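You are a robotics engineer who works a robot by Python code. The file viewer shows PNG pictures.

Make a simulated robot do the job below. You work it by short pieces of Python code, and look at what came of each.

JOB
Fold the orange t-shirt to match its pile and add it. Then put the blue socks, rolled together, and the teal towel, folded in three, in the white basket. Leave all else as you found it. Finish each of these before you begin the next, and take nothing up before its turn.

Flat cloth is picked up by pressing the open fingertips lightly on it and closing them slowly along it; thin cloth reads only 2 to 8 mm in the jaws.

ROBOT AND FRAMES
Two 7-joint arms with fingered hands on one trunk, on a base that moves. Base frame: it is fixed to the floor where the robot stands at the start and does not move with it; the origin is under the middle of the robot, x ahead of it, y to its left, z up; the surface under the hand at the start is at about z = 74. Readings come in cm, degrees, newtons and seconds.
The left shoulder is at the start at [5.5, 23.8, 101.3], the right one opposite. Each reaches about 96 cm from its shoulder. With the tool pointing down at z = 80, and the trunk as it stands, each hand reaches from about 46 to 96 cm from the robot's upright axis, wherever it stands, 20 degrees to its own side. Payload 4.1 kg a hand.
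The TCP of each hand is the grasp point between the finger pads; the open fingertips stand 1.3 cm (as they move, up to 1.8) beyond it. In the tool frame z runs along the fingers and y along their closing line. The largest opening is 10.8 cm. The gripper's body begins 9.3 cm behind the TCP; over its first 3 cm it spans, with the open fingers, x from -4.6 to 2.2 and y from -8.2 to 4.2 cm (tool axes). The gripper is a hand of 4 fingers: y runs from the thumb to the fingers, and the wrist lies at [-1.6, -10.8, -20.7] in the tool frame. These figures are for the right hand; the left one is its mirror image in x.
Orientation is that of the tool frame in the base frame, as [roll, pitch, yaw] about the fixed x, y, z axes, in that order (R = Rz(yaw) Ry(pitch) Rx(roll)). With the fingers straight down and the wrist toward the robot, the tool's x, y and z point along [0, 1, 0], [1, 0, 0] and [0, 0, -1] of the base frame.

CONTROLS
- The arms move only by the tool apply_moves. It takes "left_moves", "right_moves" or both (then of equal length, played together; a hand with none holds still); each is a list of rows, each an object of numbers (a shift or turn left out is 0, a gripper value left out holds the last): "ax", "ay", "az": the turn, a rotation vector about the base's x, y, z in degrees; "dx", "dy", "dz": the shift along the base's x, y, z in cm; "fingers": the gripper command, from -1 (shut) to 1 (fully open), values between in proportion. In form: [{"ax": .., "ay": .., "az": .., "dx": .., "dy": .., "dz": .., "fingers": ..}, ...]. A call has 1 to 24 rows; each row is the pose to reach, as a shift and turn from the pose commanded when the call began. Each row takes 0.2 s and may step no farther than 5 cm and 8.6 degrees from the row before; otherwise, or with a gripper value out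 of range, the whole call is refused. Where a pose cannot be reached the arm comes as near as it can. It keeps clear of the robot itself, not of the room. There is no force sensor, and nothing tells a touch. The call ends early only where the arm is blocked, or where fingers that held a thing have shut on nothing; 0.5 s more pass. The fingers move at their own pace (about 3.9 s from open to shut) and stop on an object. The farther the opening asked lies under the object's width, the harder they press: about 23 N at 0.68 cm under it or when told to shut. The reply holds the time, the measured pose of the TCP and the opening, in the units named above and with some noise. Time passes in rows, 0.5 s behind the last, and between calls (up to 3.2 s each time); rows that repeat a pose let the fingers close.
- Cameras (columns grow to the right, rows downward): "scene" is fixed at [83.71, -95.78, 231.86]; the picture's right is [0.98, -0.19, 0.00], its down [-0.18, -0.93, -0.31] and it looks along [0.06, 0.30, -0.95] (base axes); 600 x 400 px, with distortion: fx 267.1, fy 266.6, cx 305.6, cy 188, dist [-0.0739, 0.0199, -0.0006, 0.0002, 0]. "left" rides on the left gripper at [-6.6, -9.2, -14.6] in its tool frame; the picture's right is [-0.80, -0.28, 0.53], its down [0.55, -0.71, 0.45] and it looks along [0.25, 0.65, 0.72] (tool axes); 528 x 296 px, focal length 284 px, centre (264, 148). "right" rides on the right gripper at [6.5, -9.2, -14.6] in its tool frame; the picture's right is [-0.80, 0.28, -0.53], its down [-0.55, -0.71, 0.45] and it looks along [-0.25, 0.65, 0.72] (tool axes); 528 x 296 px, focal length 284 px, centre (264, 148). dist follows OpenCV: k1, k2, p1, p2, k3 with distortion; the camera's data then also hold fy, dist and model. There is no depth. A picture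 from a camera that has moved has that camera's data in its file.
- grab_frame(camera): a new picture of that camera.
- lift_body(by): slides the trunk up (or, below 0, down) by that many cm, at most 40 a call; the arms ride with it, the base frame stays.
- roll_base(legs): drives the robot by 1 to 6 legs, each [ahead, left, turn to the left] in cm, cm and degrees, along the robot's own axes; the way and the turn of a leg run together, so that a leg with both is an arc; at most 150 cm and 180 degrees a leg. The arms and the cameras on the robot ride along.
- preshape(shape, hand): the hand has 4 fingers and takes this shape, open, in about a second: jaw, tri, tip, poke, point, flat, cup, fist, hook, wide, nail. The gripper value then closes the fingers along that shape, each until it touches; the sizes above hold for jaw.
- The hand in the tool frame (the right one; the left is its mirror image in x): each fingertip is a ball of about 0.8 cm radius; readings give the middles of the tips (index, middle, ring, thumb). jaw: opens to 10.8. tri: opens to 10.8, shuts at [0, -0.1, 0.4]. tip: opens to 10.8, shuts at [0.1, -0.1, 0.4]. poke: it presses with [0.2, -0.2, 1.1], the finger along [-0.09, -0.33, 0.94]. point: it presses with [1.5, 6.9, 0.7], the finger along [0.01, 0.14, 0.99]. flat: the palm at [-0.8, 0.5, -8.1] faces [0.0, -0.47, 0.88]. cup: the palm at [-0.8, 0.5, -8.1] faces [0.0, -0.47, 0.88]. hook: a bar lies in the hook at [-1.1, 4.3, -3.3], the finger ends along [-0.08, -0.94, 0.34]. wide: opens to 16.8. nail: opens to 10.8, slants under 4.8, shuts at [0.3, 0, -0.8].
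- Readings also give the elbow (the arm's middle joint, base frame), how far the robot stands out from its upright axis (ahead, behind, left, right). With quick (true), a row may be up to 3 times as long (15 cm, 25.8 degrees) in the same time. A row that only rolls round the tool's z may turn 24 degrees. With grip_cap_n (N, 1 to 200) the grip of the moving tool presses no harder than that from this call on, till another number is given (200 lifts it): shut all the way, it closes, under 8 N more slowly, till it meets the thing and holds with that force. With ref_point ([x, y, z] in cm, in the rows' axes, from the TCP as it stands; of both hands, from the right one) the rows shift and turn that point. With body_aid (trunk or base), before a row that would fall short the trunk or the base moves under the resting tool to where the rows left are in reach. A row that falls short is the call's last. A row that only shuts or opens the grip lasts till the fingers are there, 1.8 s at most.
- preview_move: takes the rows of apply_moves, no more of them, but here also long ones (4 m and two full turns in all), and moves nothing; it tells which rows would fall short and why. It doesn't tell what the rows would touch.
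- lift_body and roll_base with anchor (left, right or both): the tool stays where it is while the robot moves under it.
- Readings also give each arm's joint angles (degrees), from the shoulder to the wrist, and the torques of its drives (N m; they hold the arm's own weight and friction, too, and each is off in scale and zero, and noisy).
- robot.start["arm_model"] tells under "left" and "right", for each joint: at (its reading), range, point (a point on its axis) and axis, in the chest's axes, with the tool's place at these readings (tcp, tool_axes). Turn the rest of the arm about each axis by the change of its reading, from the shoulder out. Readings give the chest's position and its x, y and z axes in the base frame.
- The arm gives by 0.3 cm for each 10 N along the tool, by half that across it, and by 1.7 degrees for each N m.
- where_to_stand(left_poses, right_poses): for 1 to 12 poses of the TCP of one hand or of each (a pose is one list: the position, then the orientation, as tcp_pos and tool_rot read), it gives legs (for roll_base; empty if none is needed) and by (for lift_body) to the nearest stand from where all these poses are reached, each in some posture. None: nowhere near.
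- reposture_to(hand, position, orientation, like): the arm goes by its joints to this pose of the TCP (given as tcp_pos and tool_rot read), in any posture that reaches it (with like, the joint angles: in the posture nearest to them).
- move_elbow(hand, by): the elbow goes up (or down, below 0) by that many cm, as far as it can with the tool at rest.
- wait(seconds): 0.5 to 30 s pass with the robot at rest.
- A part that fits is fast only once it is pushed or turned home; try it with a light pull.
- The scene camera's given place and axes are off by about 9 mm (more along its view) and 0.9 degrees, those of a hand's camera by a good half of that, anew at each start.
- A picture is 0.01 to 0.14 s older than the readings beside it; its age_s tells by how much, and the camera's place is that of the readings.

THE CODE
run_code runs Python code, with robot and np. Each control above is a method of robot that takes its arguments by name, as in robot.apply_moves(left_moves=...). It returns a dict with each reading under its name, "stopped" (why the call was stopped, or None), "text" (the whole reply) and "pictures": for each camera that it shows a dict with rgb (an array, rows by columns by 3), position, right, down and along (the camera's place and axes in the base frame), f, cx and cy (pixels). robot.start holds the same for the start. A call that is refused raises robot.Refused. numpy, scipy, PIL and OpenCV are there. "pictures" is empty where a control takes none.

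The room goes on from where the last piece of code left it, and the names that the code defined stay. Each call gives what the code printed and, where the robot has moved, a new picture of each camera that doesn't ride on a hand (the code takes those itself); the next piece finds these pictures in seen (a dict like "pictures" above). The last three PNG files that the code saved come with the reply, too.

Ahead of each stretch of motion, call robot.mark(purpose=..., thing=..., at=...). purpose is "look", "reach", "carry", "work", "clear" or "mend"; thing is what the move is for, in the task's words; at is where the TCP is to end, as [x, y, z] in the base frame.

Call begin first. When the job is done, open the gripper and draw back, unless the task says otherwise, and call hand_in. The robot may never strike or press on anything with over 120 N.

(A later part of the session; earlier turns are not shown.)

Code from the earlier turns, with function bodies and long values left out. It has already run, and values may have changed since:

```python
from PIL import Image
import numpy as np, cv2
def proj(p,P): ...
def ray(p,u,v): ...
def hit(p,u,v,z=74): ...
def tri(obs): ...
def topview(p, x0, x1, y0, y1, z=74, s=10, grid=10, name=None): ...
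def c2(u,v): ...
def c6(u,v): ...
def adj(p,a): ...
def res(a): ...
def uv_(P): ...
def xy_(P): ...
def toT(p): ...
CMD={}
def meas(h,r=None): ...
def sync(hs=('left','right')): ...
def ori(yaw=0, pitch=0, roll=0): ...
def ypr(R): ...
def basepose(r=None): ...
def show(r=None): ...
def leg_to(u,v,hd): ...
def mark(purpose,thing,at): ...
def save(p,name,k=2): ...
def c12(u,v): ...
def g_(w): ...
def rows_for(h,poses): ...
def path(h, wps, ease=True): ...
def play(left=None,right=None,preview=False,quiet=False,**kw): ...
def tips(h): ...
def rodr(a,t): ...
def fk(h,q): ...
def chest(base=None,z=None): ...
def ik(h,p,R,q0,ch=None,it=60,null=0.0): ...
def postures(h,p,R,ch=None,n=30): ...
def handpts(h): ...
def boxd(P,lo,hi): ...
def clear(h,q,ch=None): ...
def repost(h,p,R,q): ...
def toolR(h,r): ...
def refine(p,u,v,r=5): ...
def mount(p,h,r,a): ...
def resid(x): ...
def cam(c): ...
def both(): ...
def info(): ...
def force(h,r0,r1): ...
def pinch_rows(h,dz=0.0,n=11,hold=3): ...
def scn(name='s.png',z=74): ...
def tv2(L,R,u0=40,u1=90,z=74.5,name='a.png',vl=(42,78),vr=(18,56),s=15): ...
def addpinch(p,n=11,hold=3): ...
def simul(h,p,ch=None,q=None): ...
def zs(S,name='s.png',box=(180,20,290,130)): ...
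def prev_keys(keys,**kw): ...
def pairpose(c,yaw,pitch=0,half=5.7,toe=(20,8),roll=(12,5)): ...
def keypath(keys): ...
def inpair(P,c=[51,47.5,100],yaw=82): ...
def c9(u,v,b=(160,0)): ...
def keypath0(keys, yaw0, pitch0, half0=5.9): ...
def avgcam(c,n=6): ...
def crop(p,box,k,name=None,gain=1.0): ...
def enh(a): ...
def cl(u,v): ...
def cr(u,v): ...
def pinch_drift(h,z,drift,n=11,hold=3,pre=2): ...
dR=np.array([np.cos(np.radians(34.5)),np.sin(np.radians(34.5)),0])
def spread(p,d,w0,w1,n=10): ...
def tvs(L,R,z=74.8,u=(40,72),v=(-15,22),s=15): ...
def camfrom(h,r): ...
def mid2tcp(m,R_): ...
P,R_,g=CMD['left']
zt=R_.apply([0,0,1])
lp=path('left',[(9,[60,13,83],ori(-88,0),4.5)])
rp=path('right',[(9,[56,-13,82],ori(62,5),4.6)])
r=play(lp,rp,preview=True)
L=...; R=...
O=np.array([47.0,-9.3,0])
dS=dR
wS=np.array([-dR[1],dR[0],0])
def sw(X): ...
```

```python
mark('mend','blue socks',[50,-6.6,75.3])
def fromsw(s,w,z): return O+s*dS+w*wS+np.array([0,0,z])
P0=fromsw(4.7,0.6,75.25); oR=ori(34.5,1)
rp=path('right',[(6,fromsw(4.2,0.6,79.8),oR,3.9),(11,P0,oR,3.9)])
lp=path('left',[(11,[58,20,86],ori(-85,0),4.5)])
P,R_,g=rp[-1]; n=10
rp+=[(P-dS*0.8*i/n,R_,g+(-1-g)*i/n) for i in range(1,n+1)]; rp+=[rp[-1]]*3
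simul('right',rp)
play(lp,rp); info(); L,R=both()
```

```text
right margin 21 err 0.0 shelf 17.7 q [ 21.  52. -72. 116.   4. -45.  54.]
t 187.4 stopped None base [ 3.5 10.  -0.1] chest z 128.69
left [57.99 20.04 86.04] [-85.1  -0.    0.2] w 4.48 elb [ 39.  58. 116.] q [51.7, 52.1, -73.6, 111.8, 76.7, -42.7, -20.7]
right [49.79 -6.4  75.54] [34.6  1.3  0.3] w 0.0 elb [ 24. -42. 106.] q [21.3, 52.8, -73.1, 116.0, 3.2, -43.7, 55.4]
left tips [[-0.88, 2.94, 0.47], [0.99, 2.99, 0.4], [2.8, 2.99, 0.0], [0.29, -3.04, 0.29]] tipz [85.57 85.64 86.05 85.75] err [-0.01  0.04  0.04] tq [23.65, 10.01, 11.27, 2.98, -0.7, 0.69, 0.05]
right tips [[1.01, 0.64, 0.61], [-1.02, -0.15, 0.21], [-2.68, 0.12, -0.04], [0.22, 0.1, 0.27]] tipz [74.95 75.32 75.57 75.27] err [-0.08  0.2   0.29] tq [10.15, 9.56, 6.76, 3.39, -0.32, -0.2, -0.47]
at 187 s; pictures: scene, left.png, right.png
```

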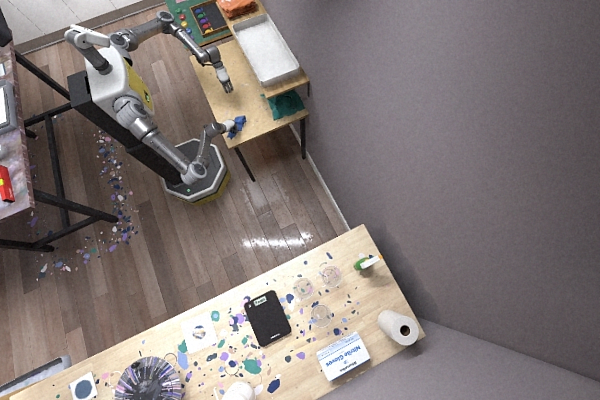

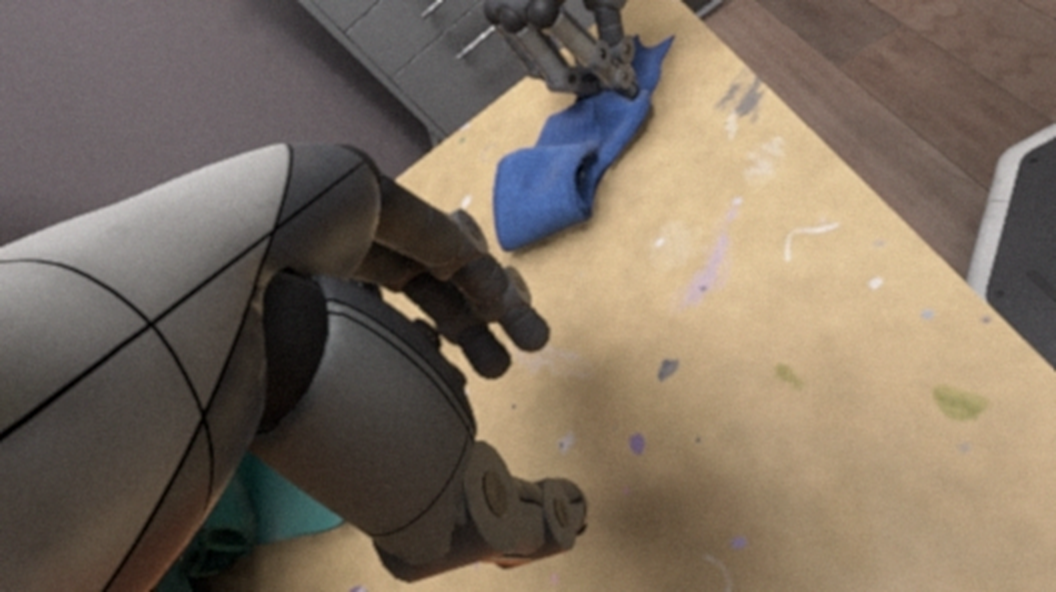

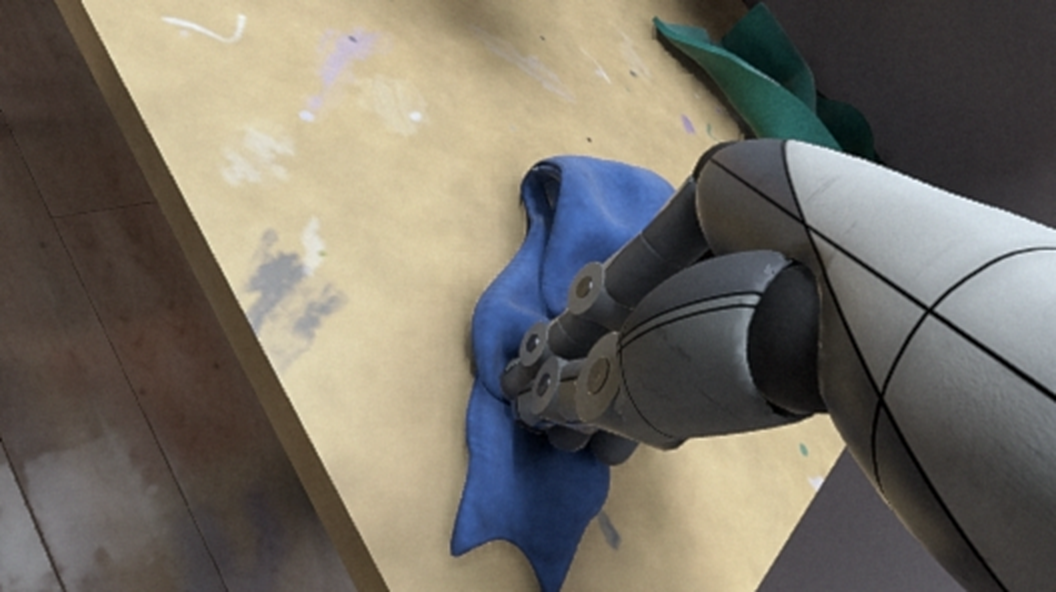

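```python
for uv in [(452,554),(497,541),(548,592),(470,400),(607,480)]: print(sw(hit(R,*c2(*uv),74.3)))
P,R_=meas('right'); print([sw(x).tolist() for x in R_.apply(tips('right'))+P])
L,R=avgcam('left'),avgcam('right')
Image.fromarray(np.hstack([enh(crop(L,(235,5,355,135),6,gain=1.3)),enh(crop(R,(205,140,335,296),5,gain=1.5))])).save('a.png')
```

```text
[-0.9  1.6 74.3]
[ 0.   0.5 74.3]
[-0.6 -1.6 74.3]
[ 3.6  2.9 74.3]
[ 3.7 -2.8 74.3]
[[4.6, 1.8, 74.9], [3.8, -0.2, 75.3], [4.1, -1.9, 75.6], [4.0, 1.0, 75.3]]
at 187 s; pictures: a.png
```

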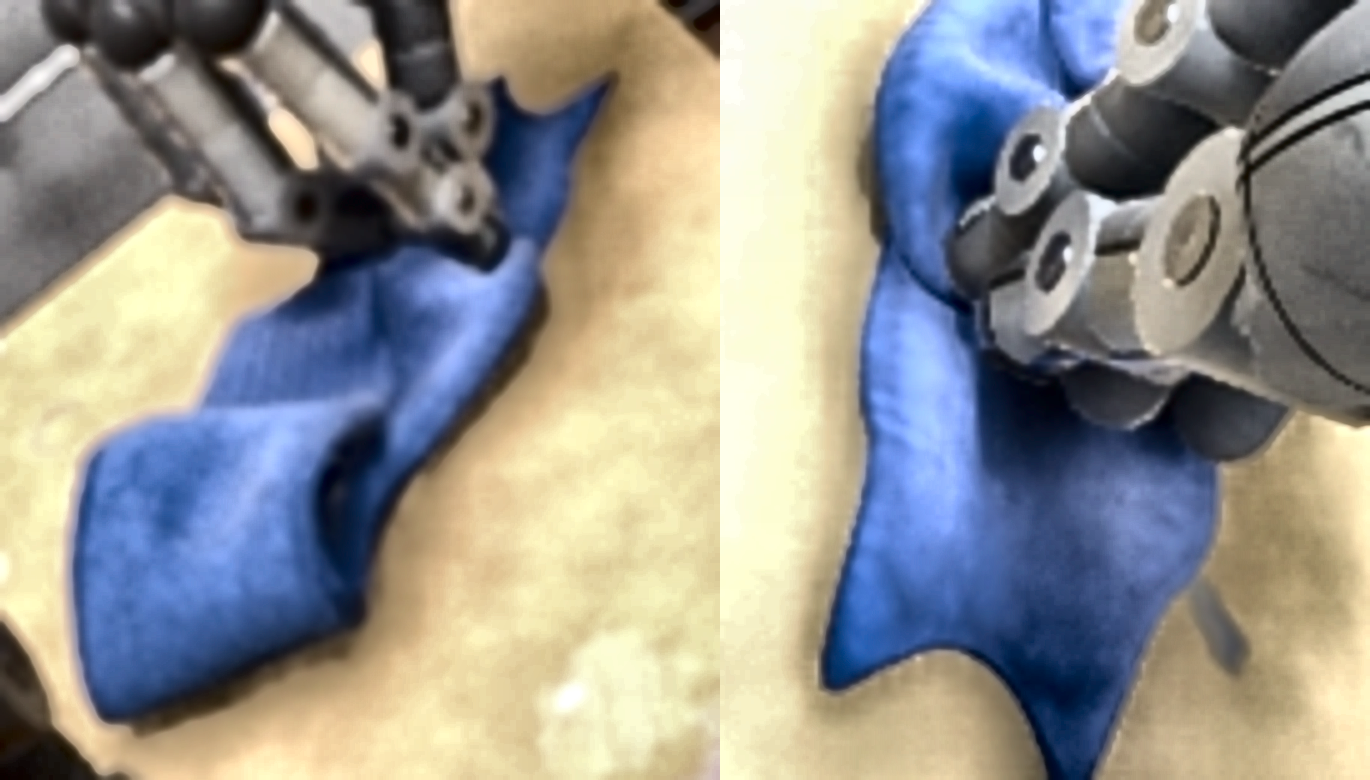

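```python
P,R_,g=CMD['right']
rp=path('right',[(3,P+[0,0,1.8],None,1.2),(9,fromsw(3.7,0.5,77.3),ori(34.5,5),3.8),(13,fromsw(3.7,0.5,75.3),ori(34.5,5),3.8)],ease=False)
play(None,rp); info()
P,R_,g=CMD['right']; n=11
rp=[(P+dS*1.0*i/n,ori(34.5,5+9*(i/n)**1.5),g+(-1-g)*i/n) for i in range(1,n+1)]; rp+=[rp[-1]]*3
play(None,rp); info(); L,R=both()
```

```text
t 190.4 stopped None base [ 3.5 10.  -0.1] chest z 128.62
left [57.99 20.04 86.05] [-85.1  -0.    0.2] w 4.48 elb [ 39.  58. 116.] q [51.7, 52.1, -73.5, 111.9, 76.7, -42.7, -20.6]
right [49.7  -6.67 75.65] [34.6  4.8 -0.1] w 3.67 elb [ 23. -42. 105.] q [18.1, 53.1, -71.2, 115.5, -2.3, -40.5, 57.0]
left tips [[-0.88, 2.94, 0.47], [0.99, 2.99, 0.4], [2.8, 2.99, 0.0], [0.29, -3.04, 0.29]] tipz [85.58 85.65 86.06 85.76] err [-0.01  0.04  0.05] tq [23.05, 9.05, 11.08, 2.91, -0.68, 0.71, 0.06]
right tips [[0.84, 2.6, 0.34], [-0.97, 2.64, 0.4], [-2.72, 2.7, 0.0], [-0.24, -2.69, 0.31]] tipz [75.53 75.47 75.88 75.12] err [-0.06  0.13  0.35] tq [9.41, 8.52, 6.07, 4.36, -0.22, 0.15, -0.35]
t 193.8 stopped None base [ 3.5 10.  -0.1] chest z 128.6
left [58.02 20.06 86.01] [-85.1  -0.    0.1] w 4.48 elb [ 39.  58. 116.] q [51.7, 52.1, -73.5, 111.9, 76.7, -42.7, -20.7]
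right [50.58 -6.05 75.68] [34.9 14.2 -0.1] w 0.0 elb [ 18. -41. 103.] q [9.5, 50.1, -63.2, 111.1, -14.4, -30.2, 58.8]
left tips [[-0.88, 2.94, 0.47], [0.99, 2.99, 0.4], [2.8, 2.99, 0.0], [0.29, -3.04, 0.29]] tipz [85.54 85.61 86.01 85.72] err [0.02 0.06 0.01] tq [23.24, 9.42, 11.34, 3.49, -0.78, 0.66, 0.06]
right tips [[1.04, 0.62, 0.49], [-0.93, 0.4, 0.59], [-2.76, -0.01, -0.03], [0.1, -0.85, 0.31]] tipz [75.36 75.21 75.71 75.17] err [-0.01  0.18  0.38] tq [6.09, 9.6, 5.55, 3.74, -0.15, -0.28, -0.41]
at 194 s; pictures: scene, left.png, right.png
```

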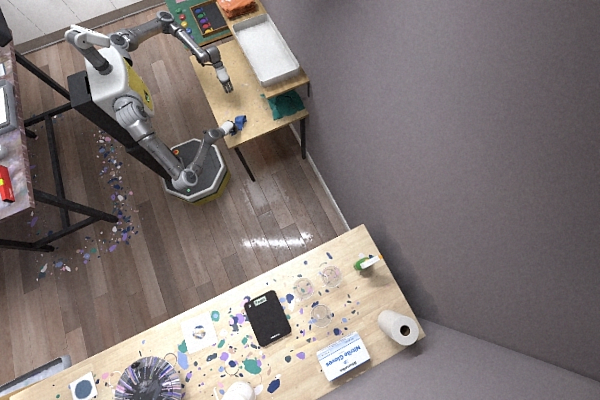

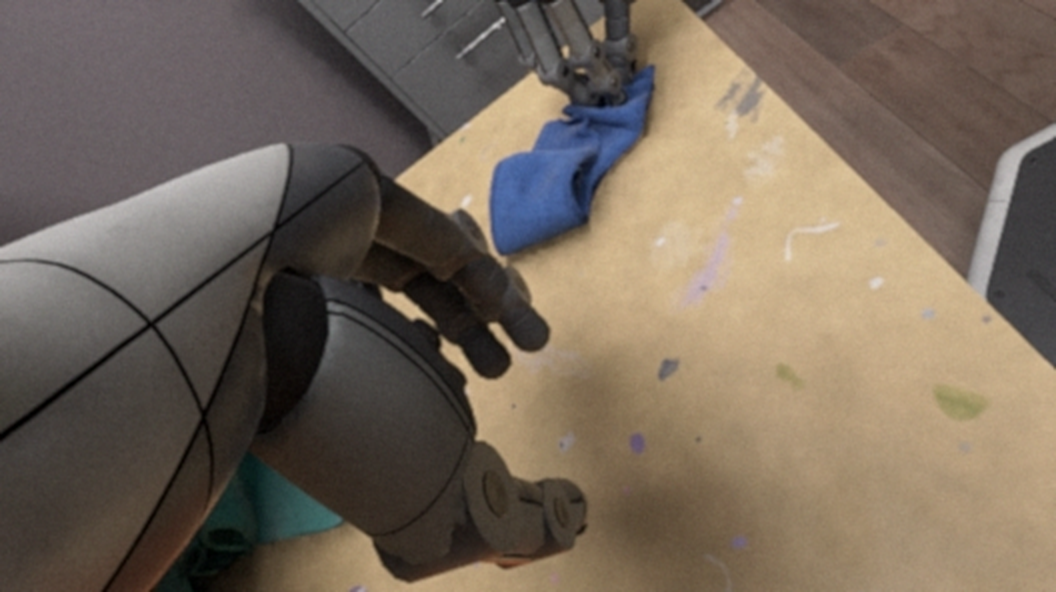

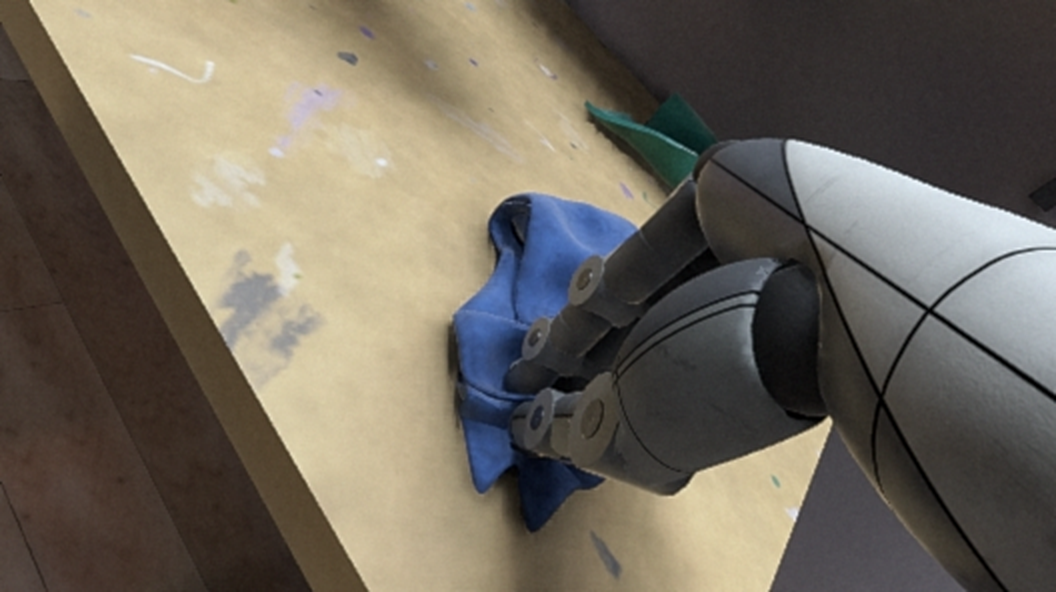

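```python
P,R_,g=CMD['right']
play(None,path('right',[(5,P+[0,0,3.8],None,None)])); info(); L,R=avgcam('left'),avgcam('right'); save(R,'right.png')
Image.fromarray(np.hstack([enh(crop(L,(235,5,355,135),6,gain=1.3)),enh(crop(R,(205,100,335,256),5,gain=1.5))])).save('a.png')
```

```text
t 196.6 stopped None base [ 3.5 10.  -0.1] chest z 128.58
left [58.04 20.03 86.02] [-85.1  -0.    0.1] w 4.48 elb [ 39.  58. 116.] q [51.7, 52.2, -73.5, 112.0, 76.7, -42.8, -20.6]
right [50.63 -6.14 79.02] [34.8 14.  -0. ] w 0.0 elb [ 19. -43. 105.] q [12.1, 53.6, -64.6, 117.1, -11.8, -34.3, 59.6]
left tips [[-0.88, 2.94, 0.47], [0.99, 2.99, 0.4], [2.8, 2.99, 0.0], [0.29, -3.04, 0.29]] tipz [85.55 85.62 86.02 85.73] err [0.04 0.03 0.02] tq [23.21, 9.27, 11.35, 3.26, -0.73, 0.65, 0.07]
right tips [[0.92, 0.53, 0.45], [-0.66, 0.46, 0.7], [-2.76, -0.01, -0.03], [0.08, -0.8, 0.44]] tipz [78.71 78.45 79.05 78.4 ] err [ 0.04  0.08 -0.08] tq [10.35, 9.33, 8.29, 6.67, -0.75, 0.36, -0.31]
at 197 s; pictures: scene, right.png, a.png
```

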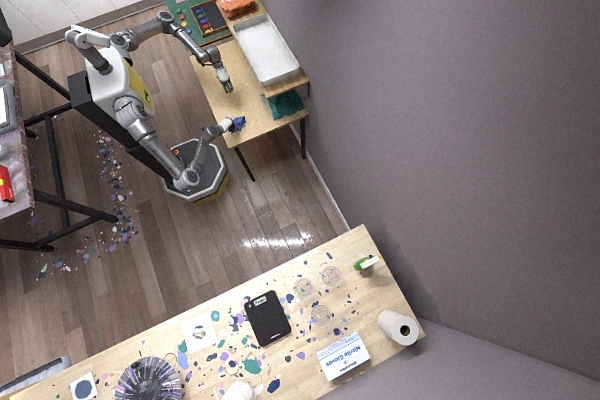

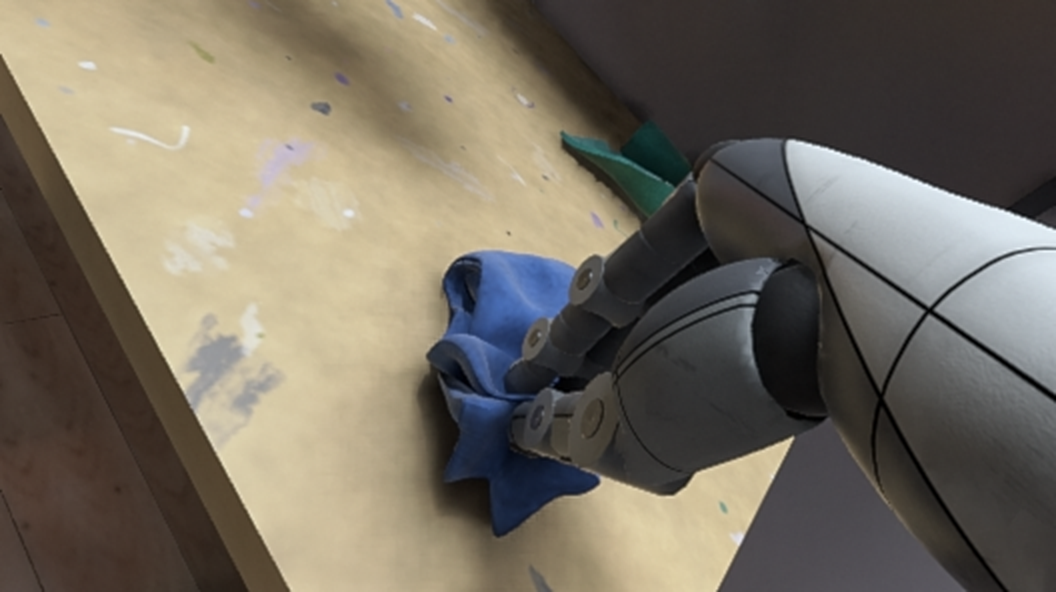

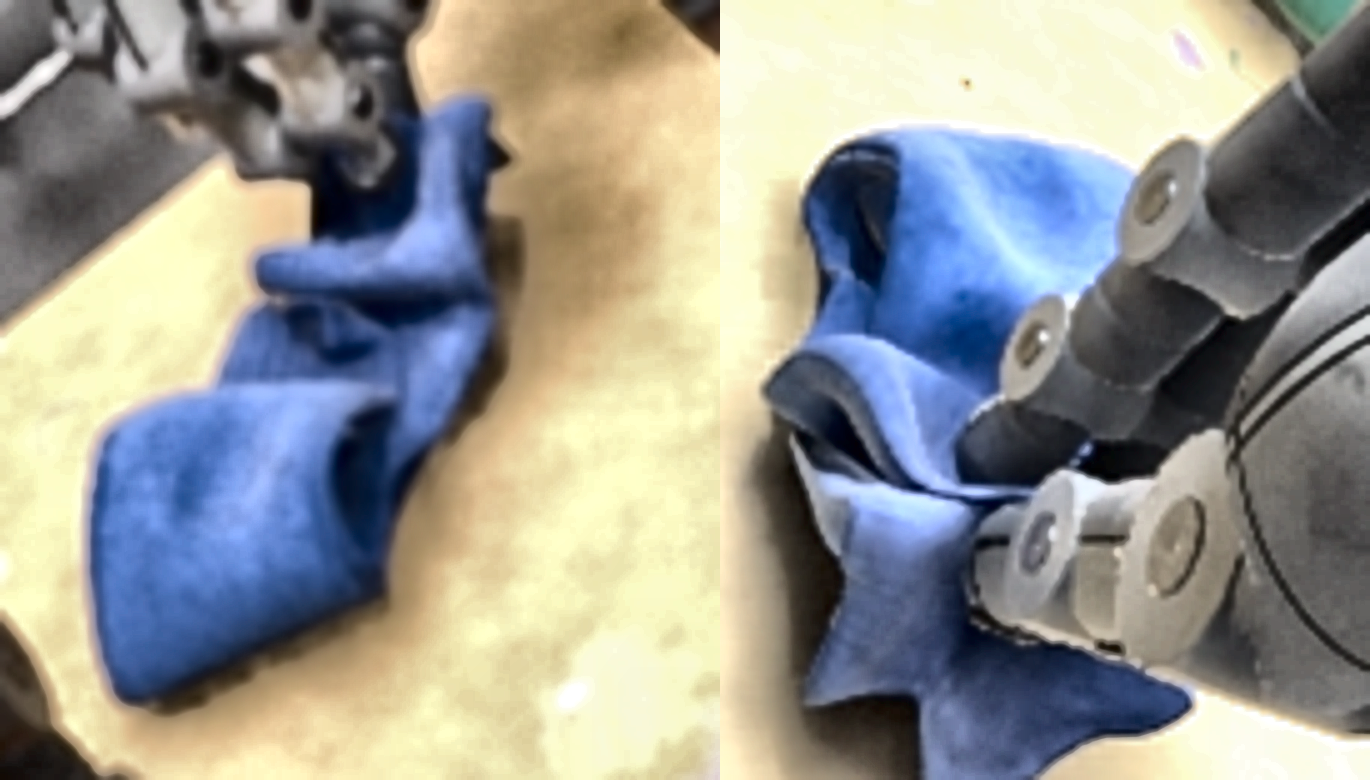

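```python
mark('mend','blue socks',[57,-2,106])
rp=path('right',[(8,[54.5,-3.5,88],ori(36,8),None),(19,[57,-2,106],ori(45,0),None)])
simul('right',rp)
play(None,rp); info(); L,R=both(); S=cam('scene'); zs(S,box=(190,50,290,150))
```

```text
right margin 7 err 0.0 shelf 9.9 q [ 63.  65. -68. 137.  54. -59.  47.]
t 200.9 stopped None base [ 3.5 10.  -0.1] chest z 128.57
left [58.03 19.99 85.96] [-85.1  -0.    0.1] w 4.48 elb [ 39.  58. 116.] q [51.7, 52.1, -73.5, 112.1, 76.4, -42.7, -20.4]
right [ 57.   -1.9 105.9] [44.8  0.1  0.2] w 0.0 elb [ 38. -43. 126.] q [62.5, 65.7, -67.9, 137.4, 53.6, -58.8, 47.5]
left tips [[-0.88, 2.94, 0.47], [0.99, 2.99, 0.4], [2.8, 2.99, 0.0], [0.29, -3.04, 0.29]] tipz [85.49 85.56 85.96 85.67] err [ 0.03 -0.01 -0.04] tq [22.76, 9.78, 11.41, 3.44, -0.78, 0.69, 0.07]
right tips [[0.92, 0.53, 0.45], [-0.68, 0.46, 0.49], [-2.76, -0.01, -0.03], [0.08, -0.8, 0.44]] tipz [105.45 105.41 105.92 105.46] err [-0.   0.1 -0.1] tq [18.27, 7.84, 11.57, 0.98, -1.01, 0.27, -0.34]
at 203 s; pictures: scene, left.png, right.png, s.png
```

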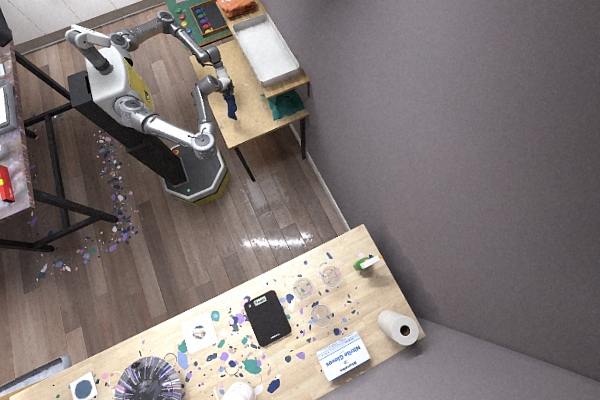

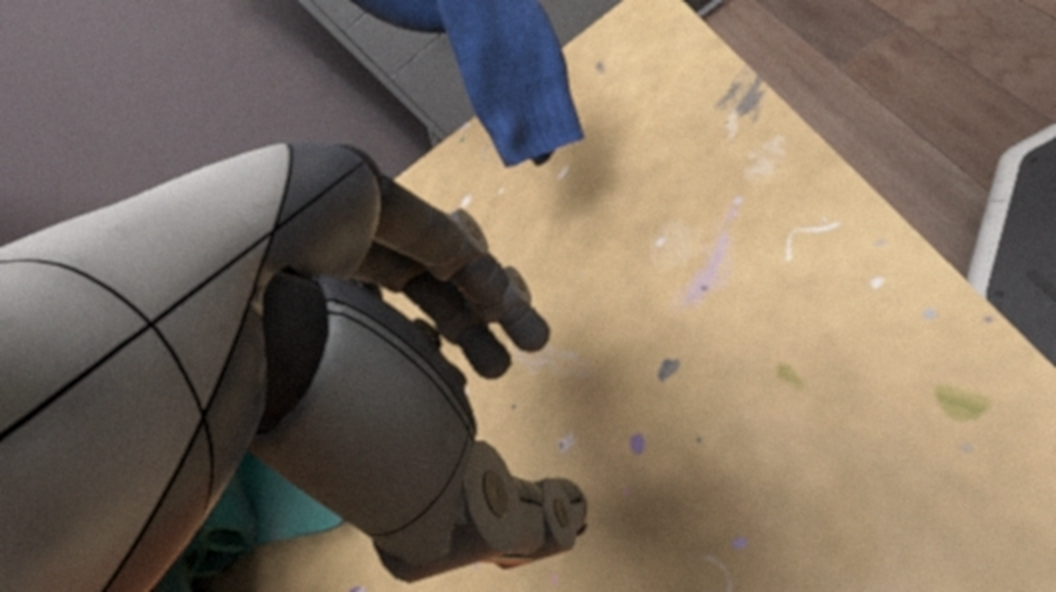

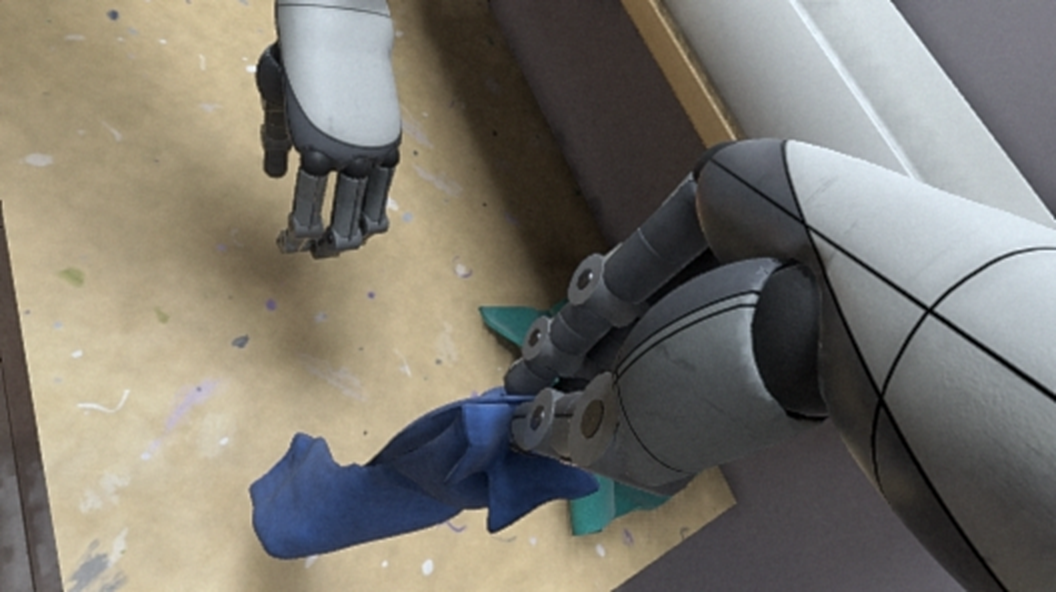

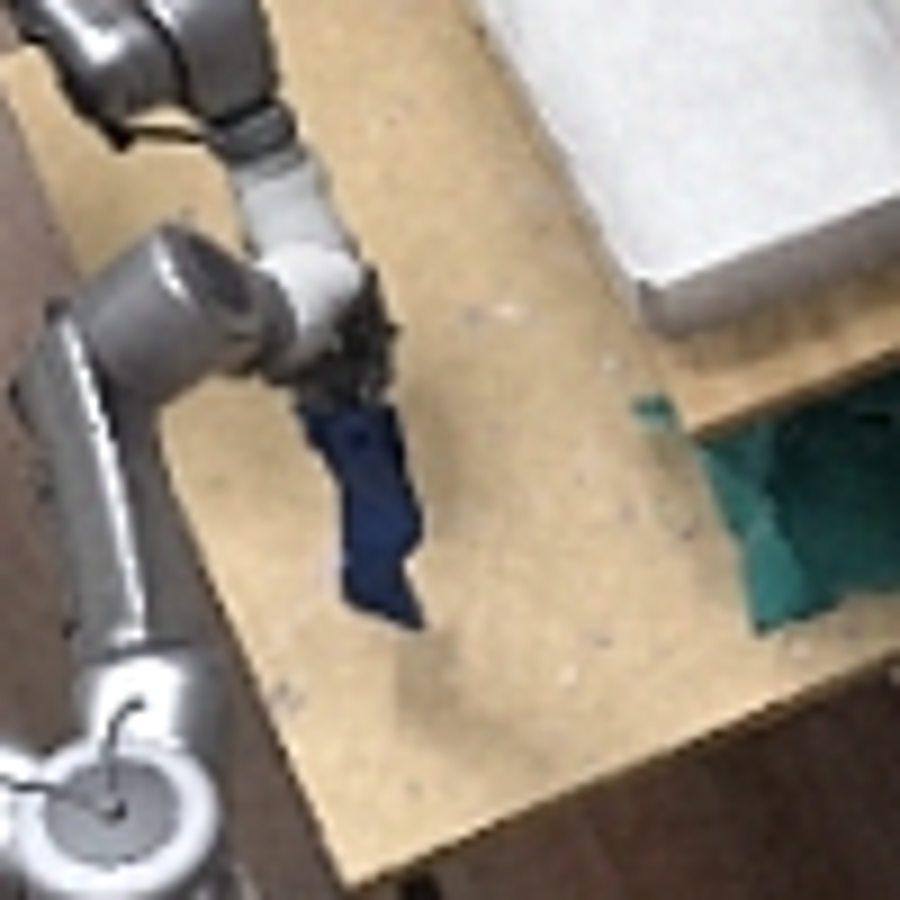

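```python
import itertools
for a in [(506,165),(583,137),(543,163),(400,28)]:
    for b in [(300,433),(250,487),(280,557),(325,440)]:
        X,e=tri([(L,*c2(*a)),(R,*c2(*b))])
        if e[0]<0.5: print(a,b,X.round(1),e)
    for b in [(422,628),(345,600),(420,535)]:
        X,e=tri([(L,*c2(*a)),(S,*c9(*b,(190,50)))])
        if e[0]<0.8: print(a,'S',b,X.round(1),e)
L,R=avgcam('left'),avgcam('right')
Image.fromarray(np.hstack([enh(crop(L,(170,0,310,100),6,gain=1.5)),enh(crop(R,(115,176,305,296),5,gain=1.5))])).save('a.png')
```

```text
(506, 165) (325, 440) [57.4  3.6 82.5] [0.07 0.07]
(506, 165) S (420, 535) [58.4  2.6 81.8] [0.72 0.72]
(583, 137) (250, 487) [53.2  2.5 80.1] [0.14 0.14]
(583, 137) (280, 557) [54.2 -2.  76.7] [0.31 0.31]
(583, 137) S (345, 600) [52.7  1.7 79.6] [0.74 0.74]
(543, 163) (300, 433) [55.9  4.6 82. ] [0.35 0.35]
(543, 163) S (422, 628) [56.6 -1.5 77.2] [0.24 0.24]
(400, 28) S (420, 535) [58.6 -2.8 89. ] [0.38 0.38]
at 209 s; pictures: a.png
```

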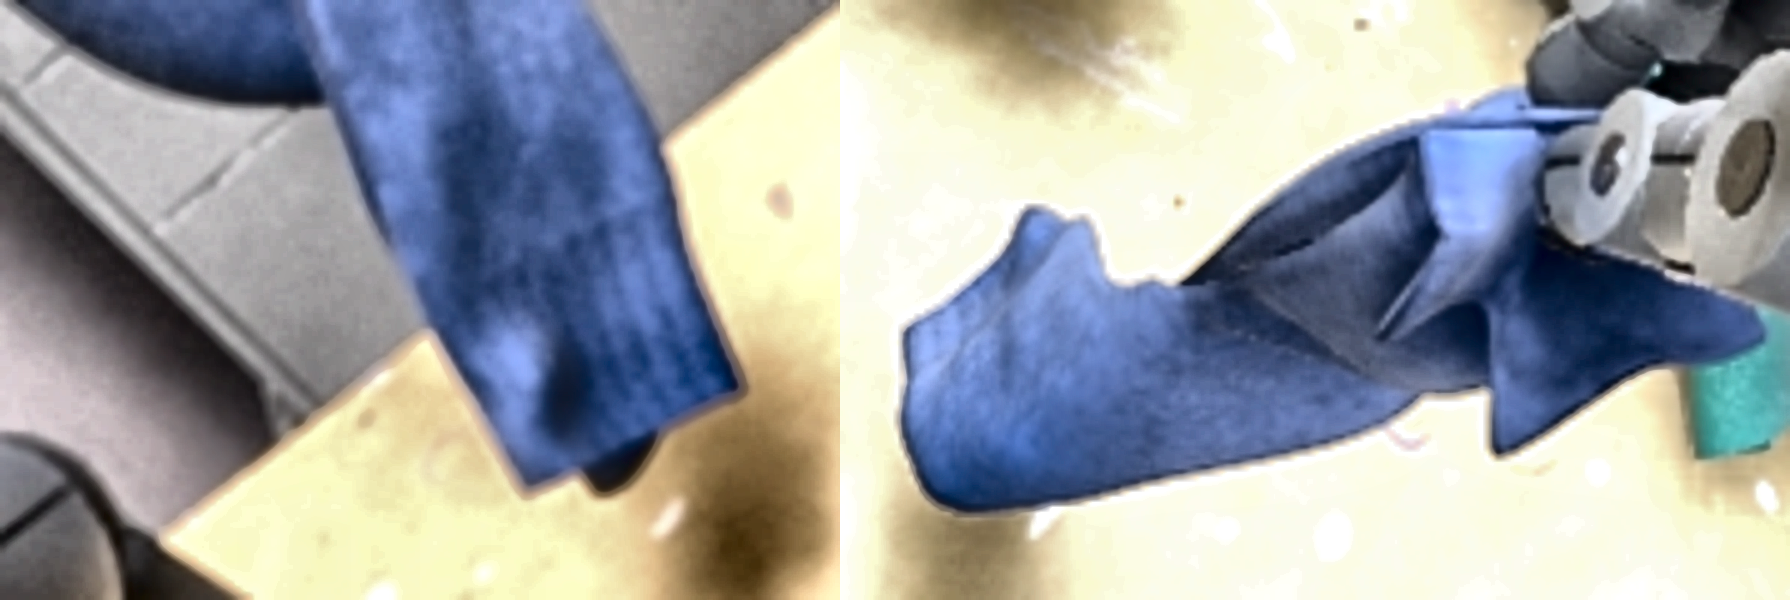

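```python
mark('work','blue socks',[61,15.5,77.5])
rp=path('right',[(7,[49.5,-11.5,105],ori(55,-15),None)])
lp=path('left',[(7,[50,27,84],ori(-50,0),4.5)])
simul('right',rp); simul('left',lp)
sv={h:list(CMD[h]) for h in CMD}; CMD['right']=list(rp[-1]); CMD['left']=list(lp[-1])
rp2=path('right',[(4,[50.5,-9.5,101],ori(62,-22),None),(13,[55.5,1.5,90],ori(78,-35),None),(20,[59.5,11,80.8],ori(87,-45),None),(24,[61,15.3,77.7],ori(88,-48),None)])
lp2=path('left',[(12,[44,29,83],ori(-38,0),4.5)])
CMD.update(sv)
simul('right',rp+rp2); simul('left',lp+lp2)
play(lp+lp2,rp+rp2,preview=True);
```

```text
right margin 1 err 0.0 shelf 10.3 q [ 66.  79. -71. 143.  75. -61.  27.]
left margin 16 err 0.0 shelf 11.8 q [ 24.  60. -63. 128.  29. -47.  28.]
right margin 1 err 0.0 shelf 7.9 q [ 71.  -1. -95.  57.  75. -75. -11.]
left margin 9 err 0.0 shelf 11.8 q [  9.  59. -58. 135.  12. -53.  40.]
every row is in reach
left fingertips at the last pose, as now bent (base frame): [[37.7, 37.1, 82.6], [38.5, 38.8, 82.6], [39.2, 40.5, 82.9], [32.6, 40.6, 82.7]]
right fingertips at the last pose, as now bent (base frame): [[54.3, 30.0, 76.8], [55.9, 30.1, 76.9], [57.9, 30.7, 77.7], [55.3, 29.3, 78.0]]
at 210 s; pictures: scene
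```

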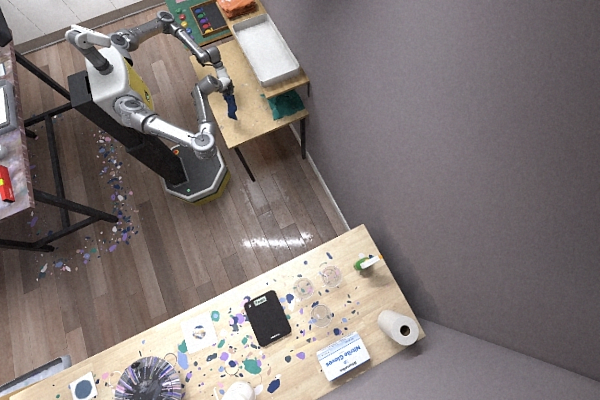

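```python
play(lp,rp,quiet=True)
play(lp2,rp2); info(); L,R=both(); tvs(L,R,74.8,u=(40,72),v=(-17,22))
```

```text
t 221.8 stopped None base [ 3.5 10.  -0.1] chest z 128.62
left [43.97 29.08 82.94] [-38.1   0.   -0.3] w 4.48 elb [ 17.  65. 107.] q [7.8, 58.2, -57.4, 135.1, 12.1, -54.4, 39.1]
right [60.96 15.45 77.71] [ 88.  -48.    0.1] w 0.0 elb [ 46.  -3. 114.] q [70.3, -0.3, -94.1, 58.4, 74.6, -75.9, -10.6]
left tips [[-0.88, 2.94, 0.47], [0.99, 2.99, 0.4], [2.8, 2.99, 0.0], [0.29, -3.04, 0.29]] tipz [82.47 82.53 82.93 82.65] err [-0.03  0.08 -0.06] tq [9.01, 12.3, 7.28, 8.24, -1.42, 0.65, 0.04]
right tips [[0.92, 0.53, 0.45], [-0.68, 0.46, 0.49], [-2.76, -0.01, -0.03], [0.08, -0.8, 0.44]] tipz [77.02 77.04 77.73 78.01] err [-0.04  0.15  0.01] tq [22.7, 1.56, 8.69, 0.64, -0.54, -0.31, -0.39]
at 223 s; pictures: scene, left.png, right.png, a.png
```

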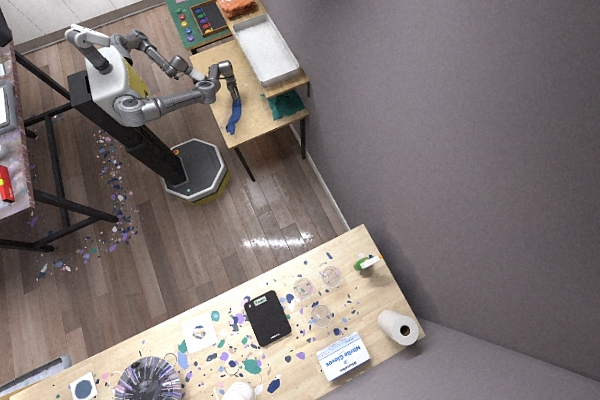

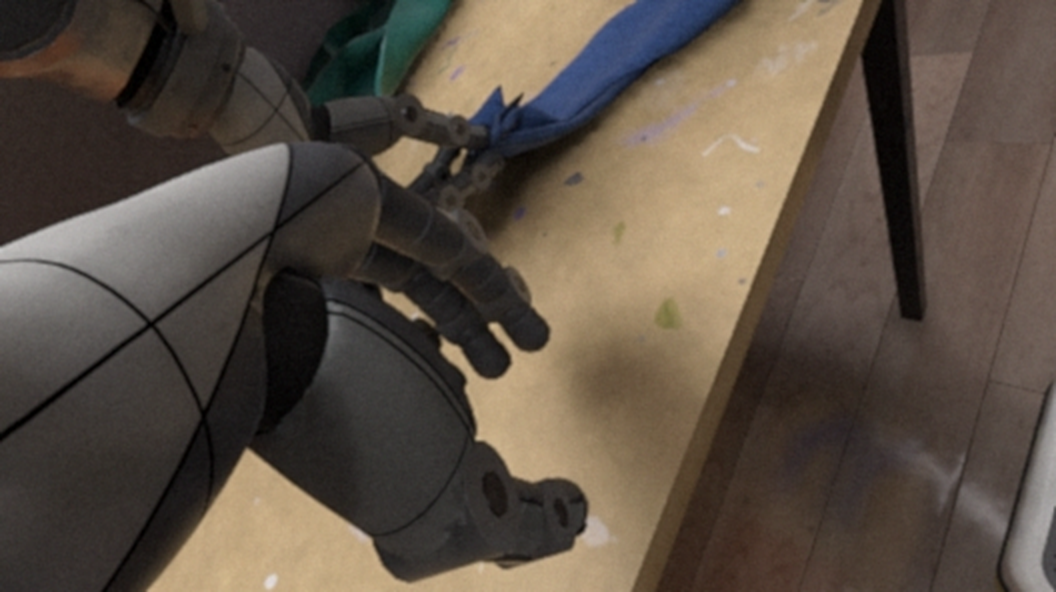

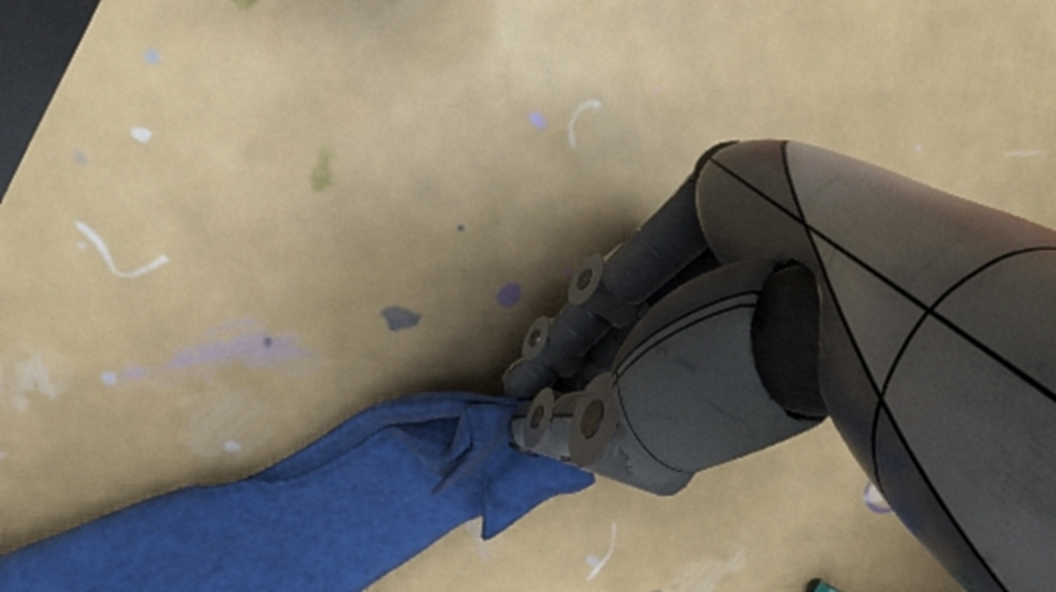

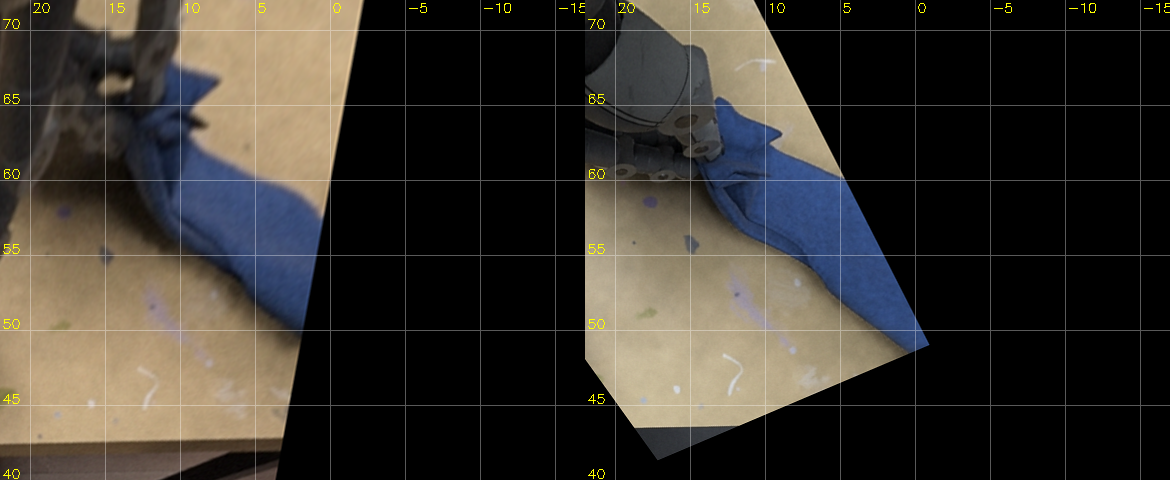

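```python
L,R,S=avgcam('left'),avgcam('right'),avgcam('scene')
topview(S,38,80,-20,25,74.5,22,grid=5,name='a.png')
Image.fromarray(np.hstack([enh(crop(L,(200,0,380,110),5,gain=1.5)),enh(crop(R,(150,176,310,286),5,gain=1.5))])).save('b.png')
for nm,a,b in [('spike far',(499,87),(485,539)),('spike near',(523,95),(434,492))]:
    X,e=tri([(L,*c2(*a)),(R,*c2(*b))]); print(nm,X.round(1),e)
```

```text
spike far [61.7 10.7 78.1] [0.08 0.08]
spike near [59.4 11.2 77.7] [0.1 0.1]
at 231 s; pictures: a.png, b.png
```

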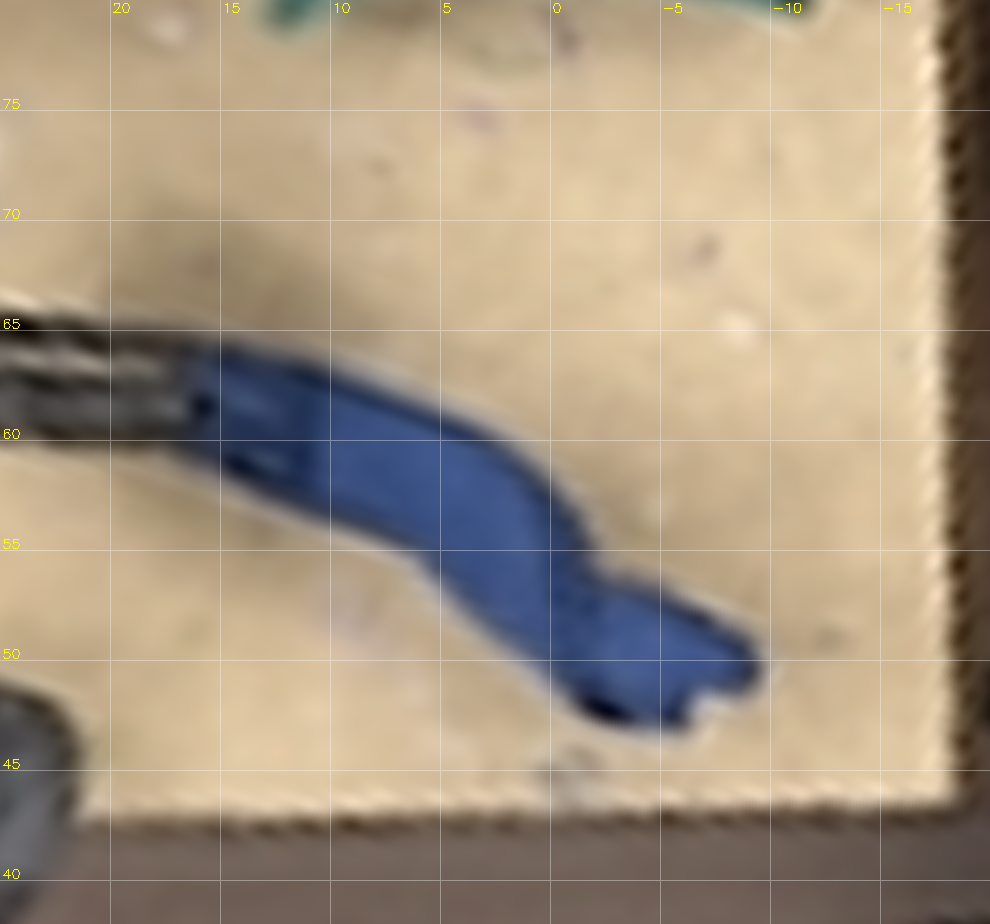

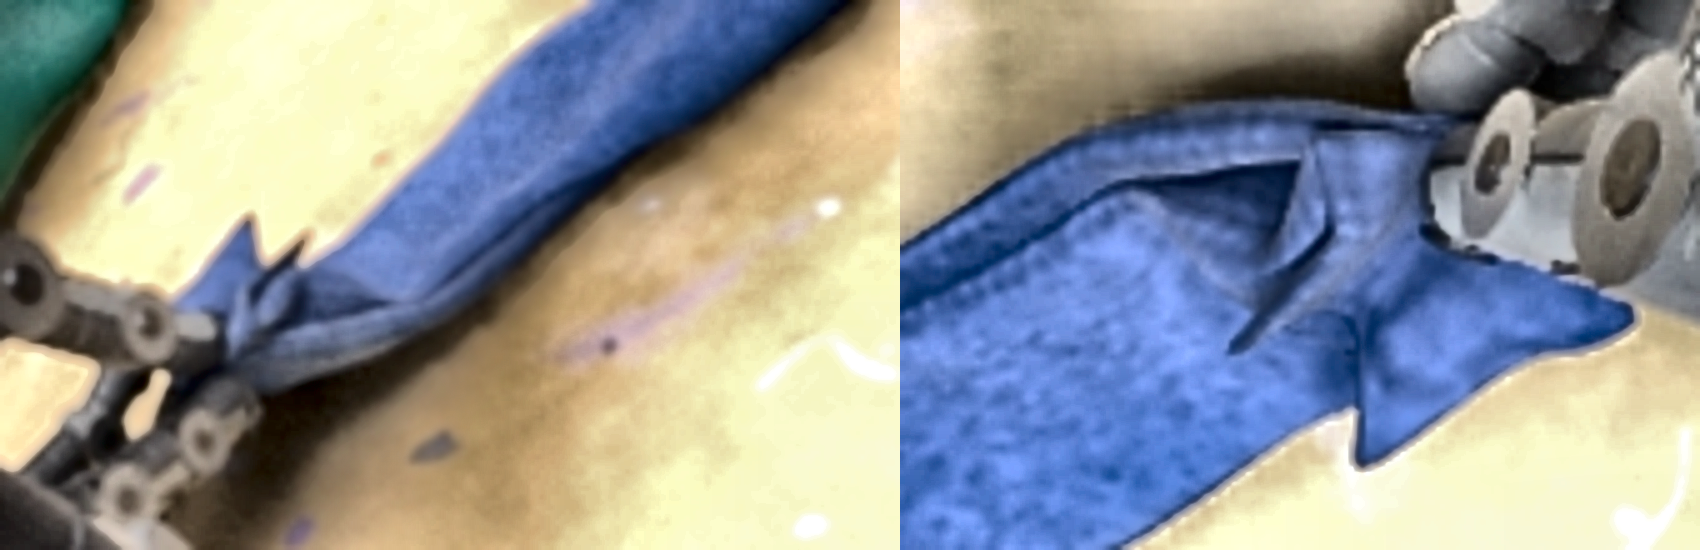

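```python
P0=CMD['right'][0].copy(); dd=np.array([-0.34,-0.94,0])
def at(x,z): return np.array([*(P0+x*dd)[:2],z])
mark('work','blue socks',at(8,76.7))
W=[(6,1.8,79.6,84,-18),(13,4.6,79.2,79,22),(18,6.6,77.8,76,39),(22,8.0,76.7,75,45)]
rp=path('right',[(k,at(x,z),ori(y,p),None) for k,x,z,y,p in W])
simul('right',rp); r=play(None,rp,preview=True)
if 'every row' in r['text']:
    play(None,rp); info(); L,R=both()
    Image.fromarray(np.hstack([enh(crop(L,(220,0,400,110),5,gain=1.5)),enh(crop(R,(170,160,330,270),5,gain=1.5))])).save('b.png')
```

```text
right margin 24 err 0.0 shelf 7.6 q [ 21.  30. -39.  82. 125. -40. -94.]
every row is in reach
right fingertips at the last pose, as now bent (base frame): [[53.6, 23.0, 76.8], [55.2, 23.0, 76.6], [57.2, 22.2, 76.7], [54.4, 21.9, 75.8]]
t 237.6 stopped None base [ 3.5 10.  -0.1] chest z 128.6
left [43.97 29.05 82.95] [-38.1   0.   -0.2] w 4.48 elb [ 17.  65. 107.] q [7.8, 58.3, -57.3, 134.9, 12.3, -54.1, 39.1]
right [58.29  7.87 76.68] [75. 45.  0.] w 0.0 elb [ 27. -30.  98.] q [20.0, 29.5, -38.7, 83.2, 123.1, -39.9, -93.4]
left tips [[-0.88, 2.94, 0.47], [0.99, 2.99, 0.4], [2.8, 2.99, 0.0], [0.29, -3.04, 0.29]] tipz [82.48 82.55 82.94 82.66] err [-0.03  0.05 -0.05] tq [9.2, 11.98, 7.11, 8.31, -1.45, 0.6, 0.07]
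right tips [[0.86, 0.73, 0.5], [-0.68, 0.46, 0.49], [-2.76, -0.01, -0.03], [0.12, -0.68, 0.31]] tipz [76.84 76.66 76.69 75.98] err [ 0.01  0.09 -0.02] tq [15.2, 5.6, 7.48, 6.82, 0.95, -0.25, -0.26]
at 238 s; pictures: scene, left.png, right.png, b.png
```

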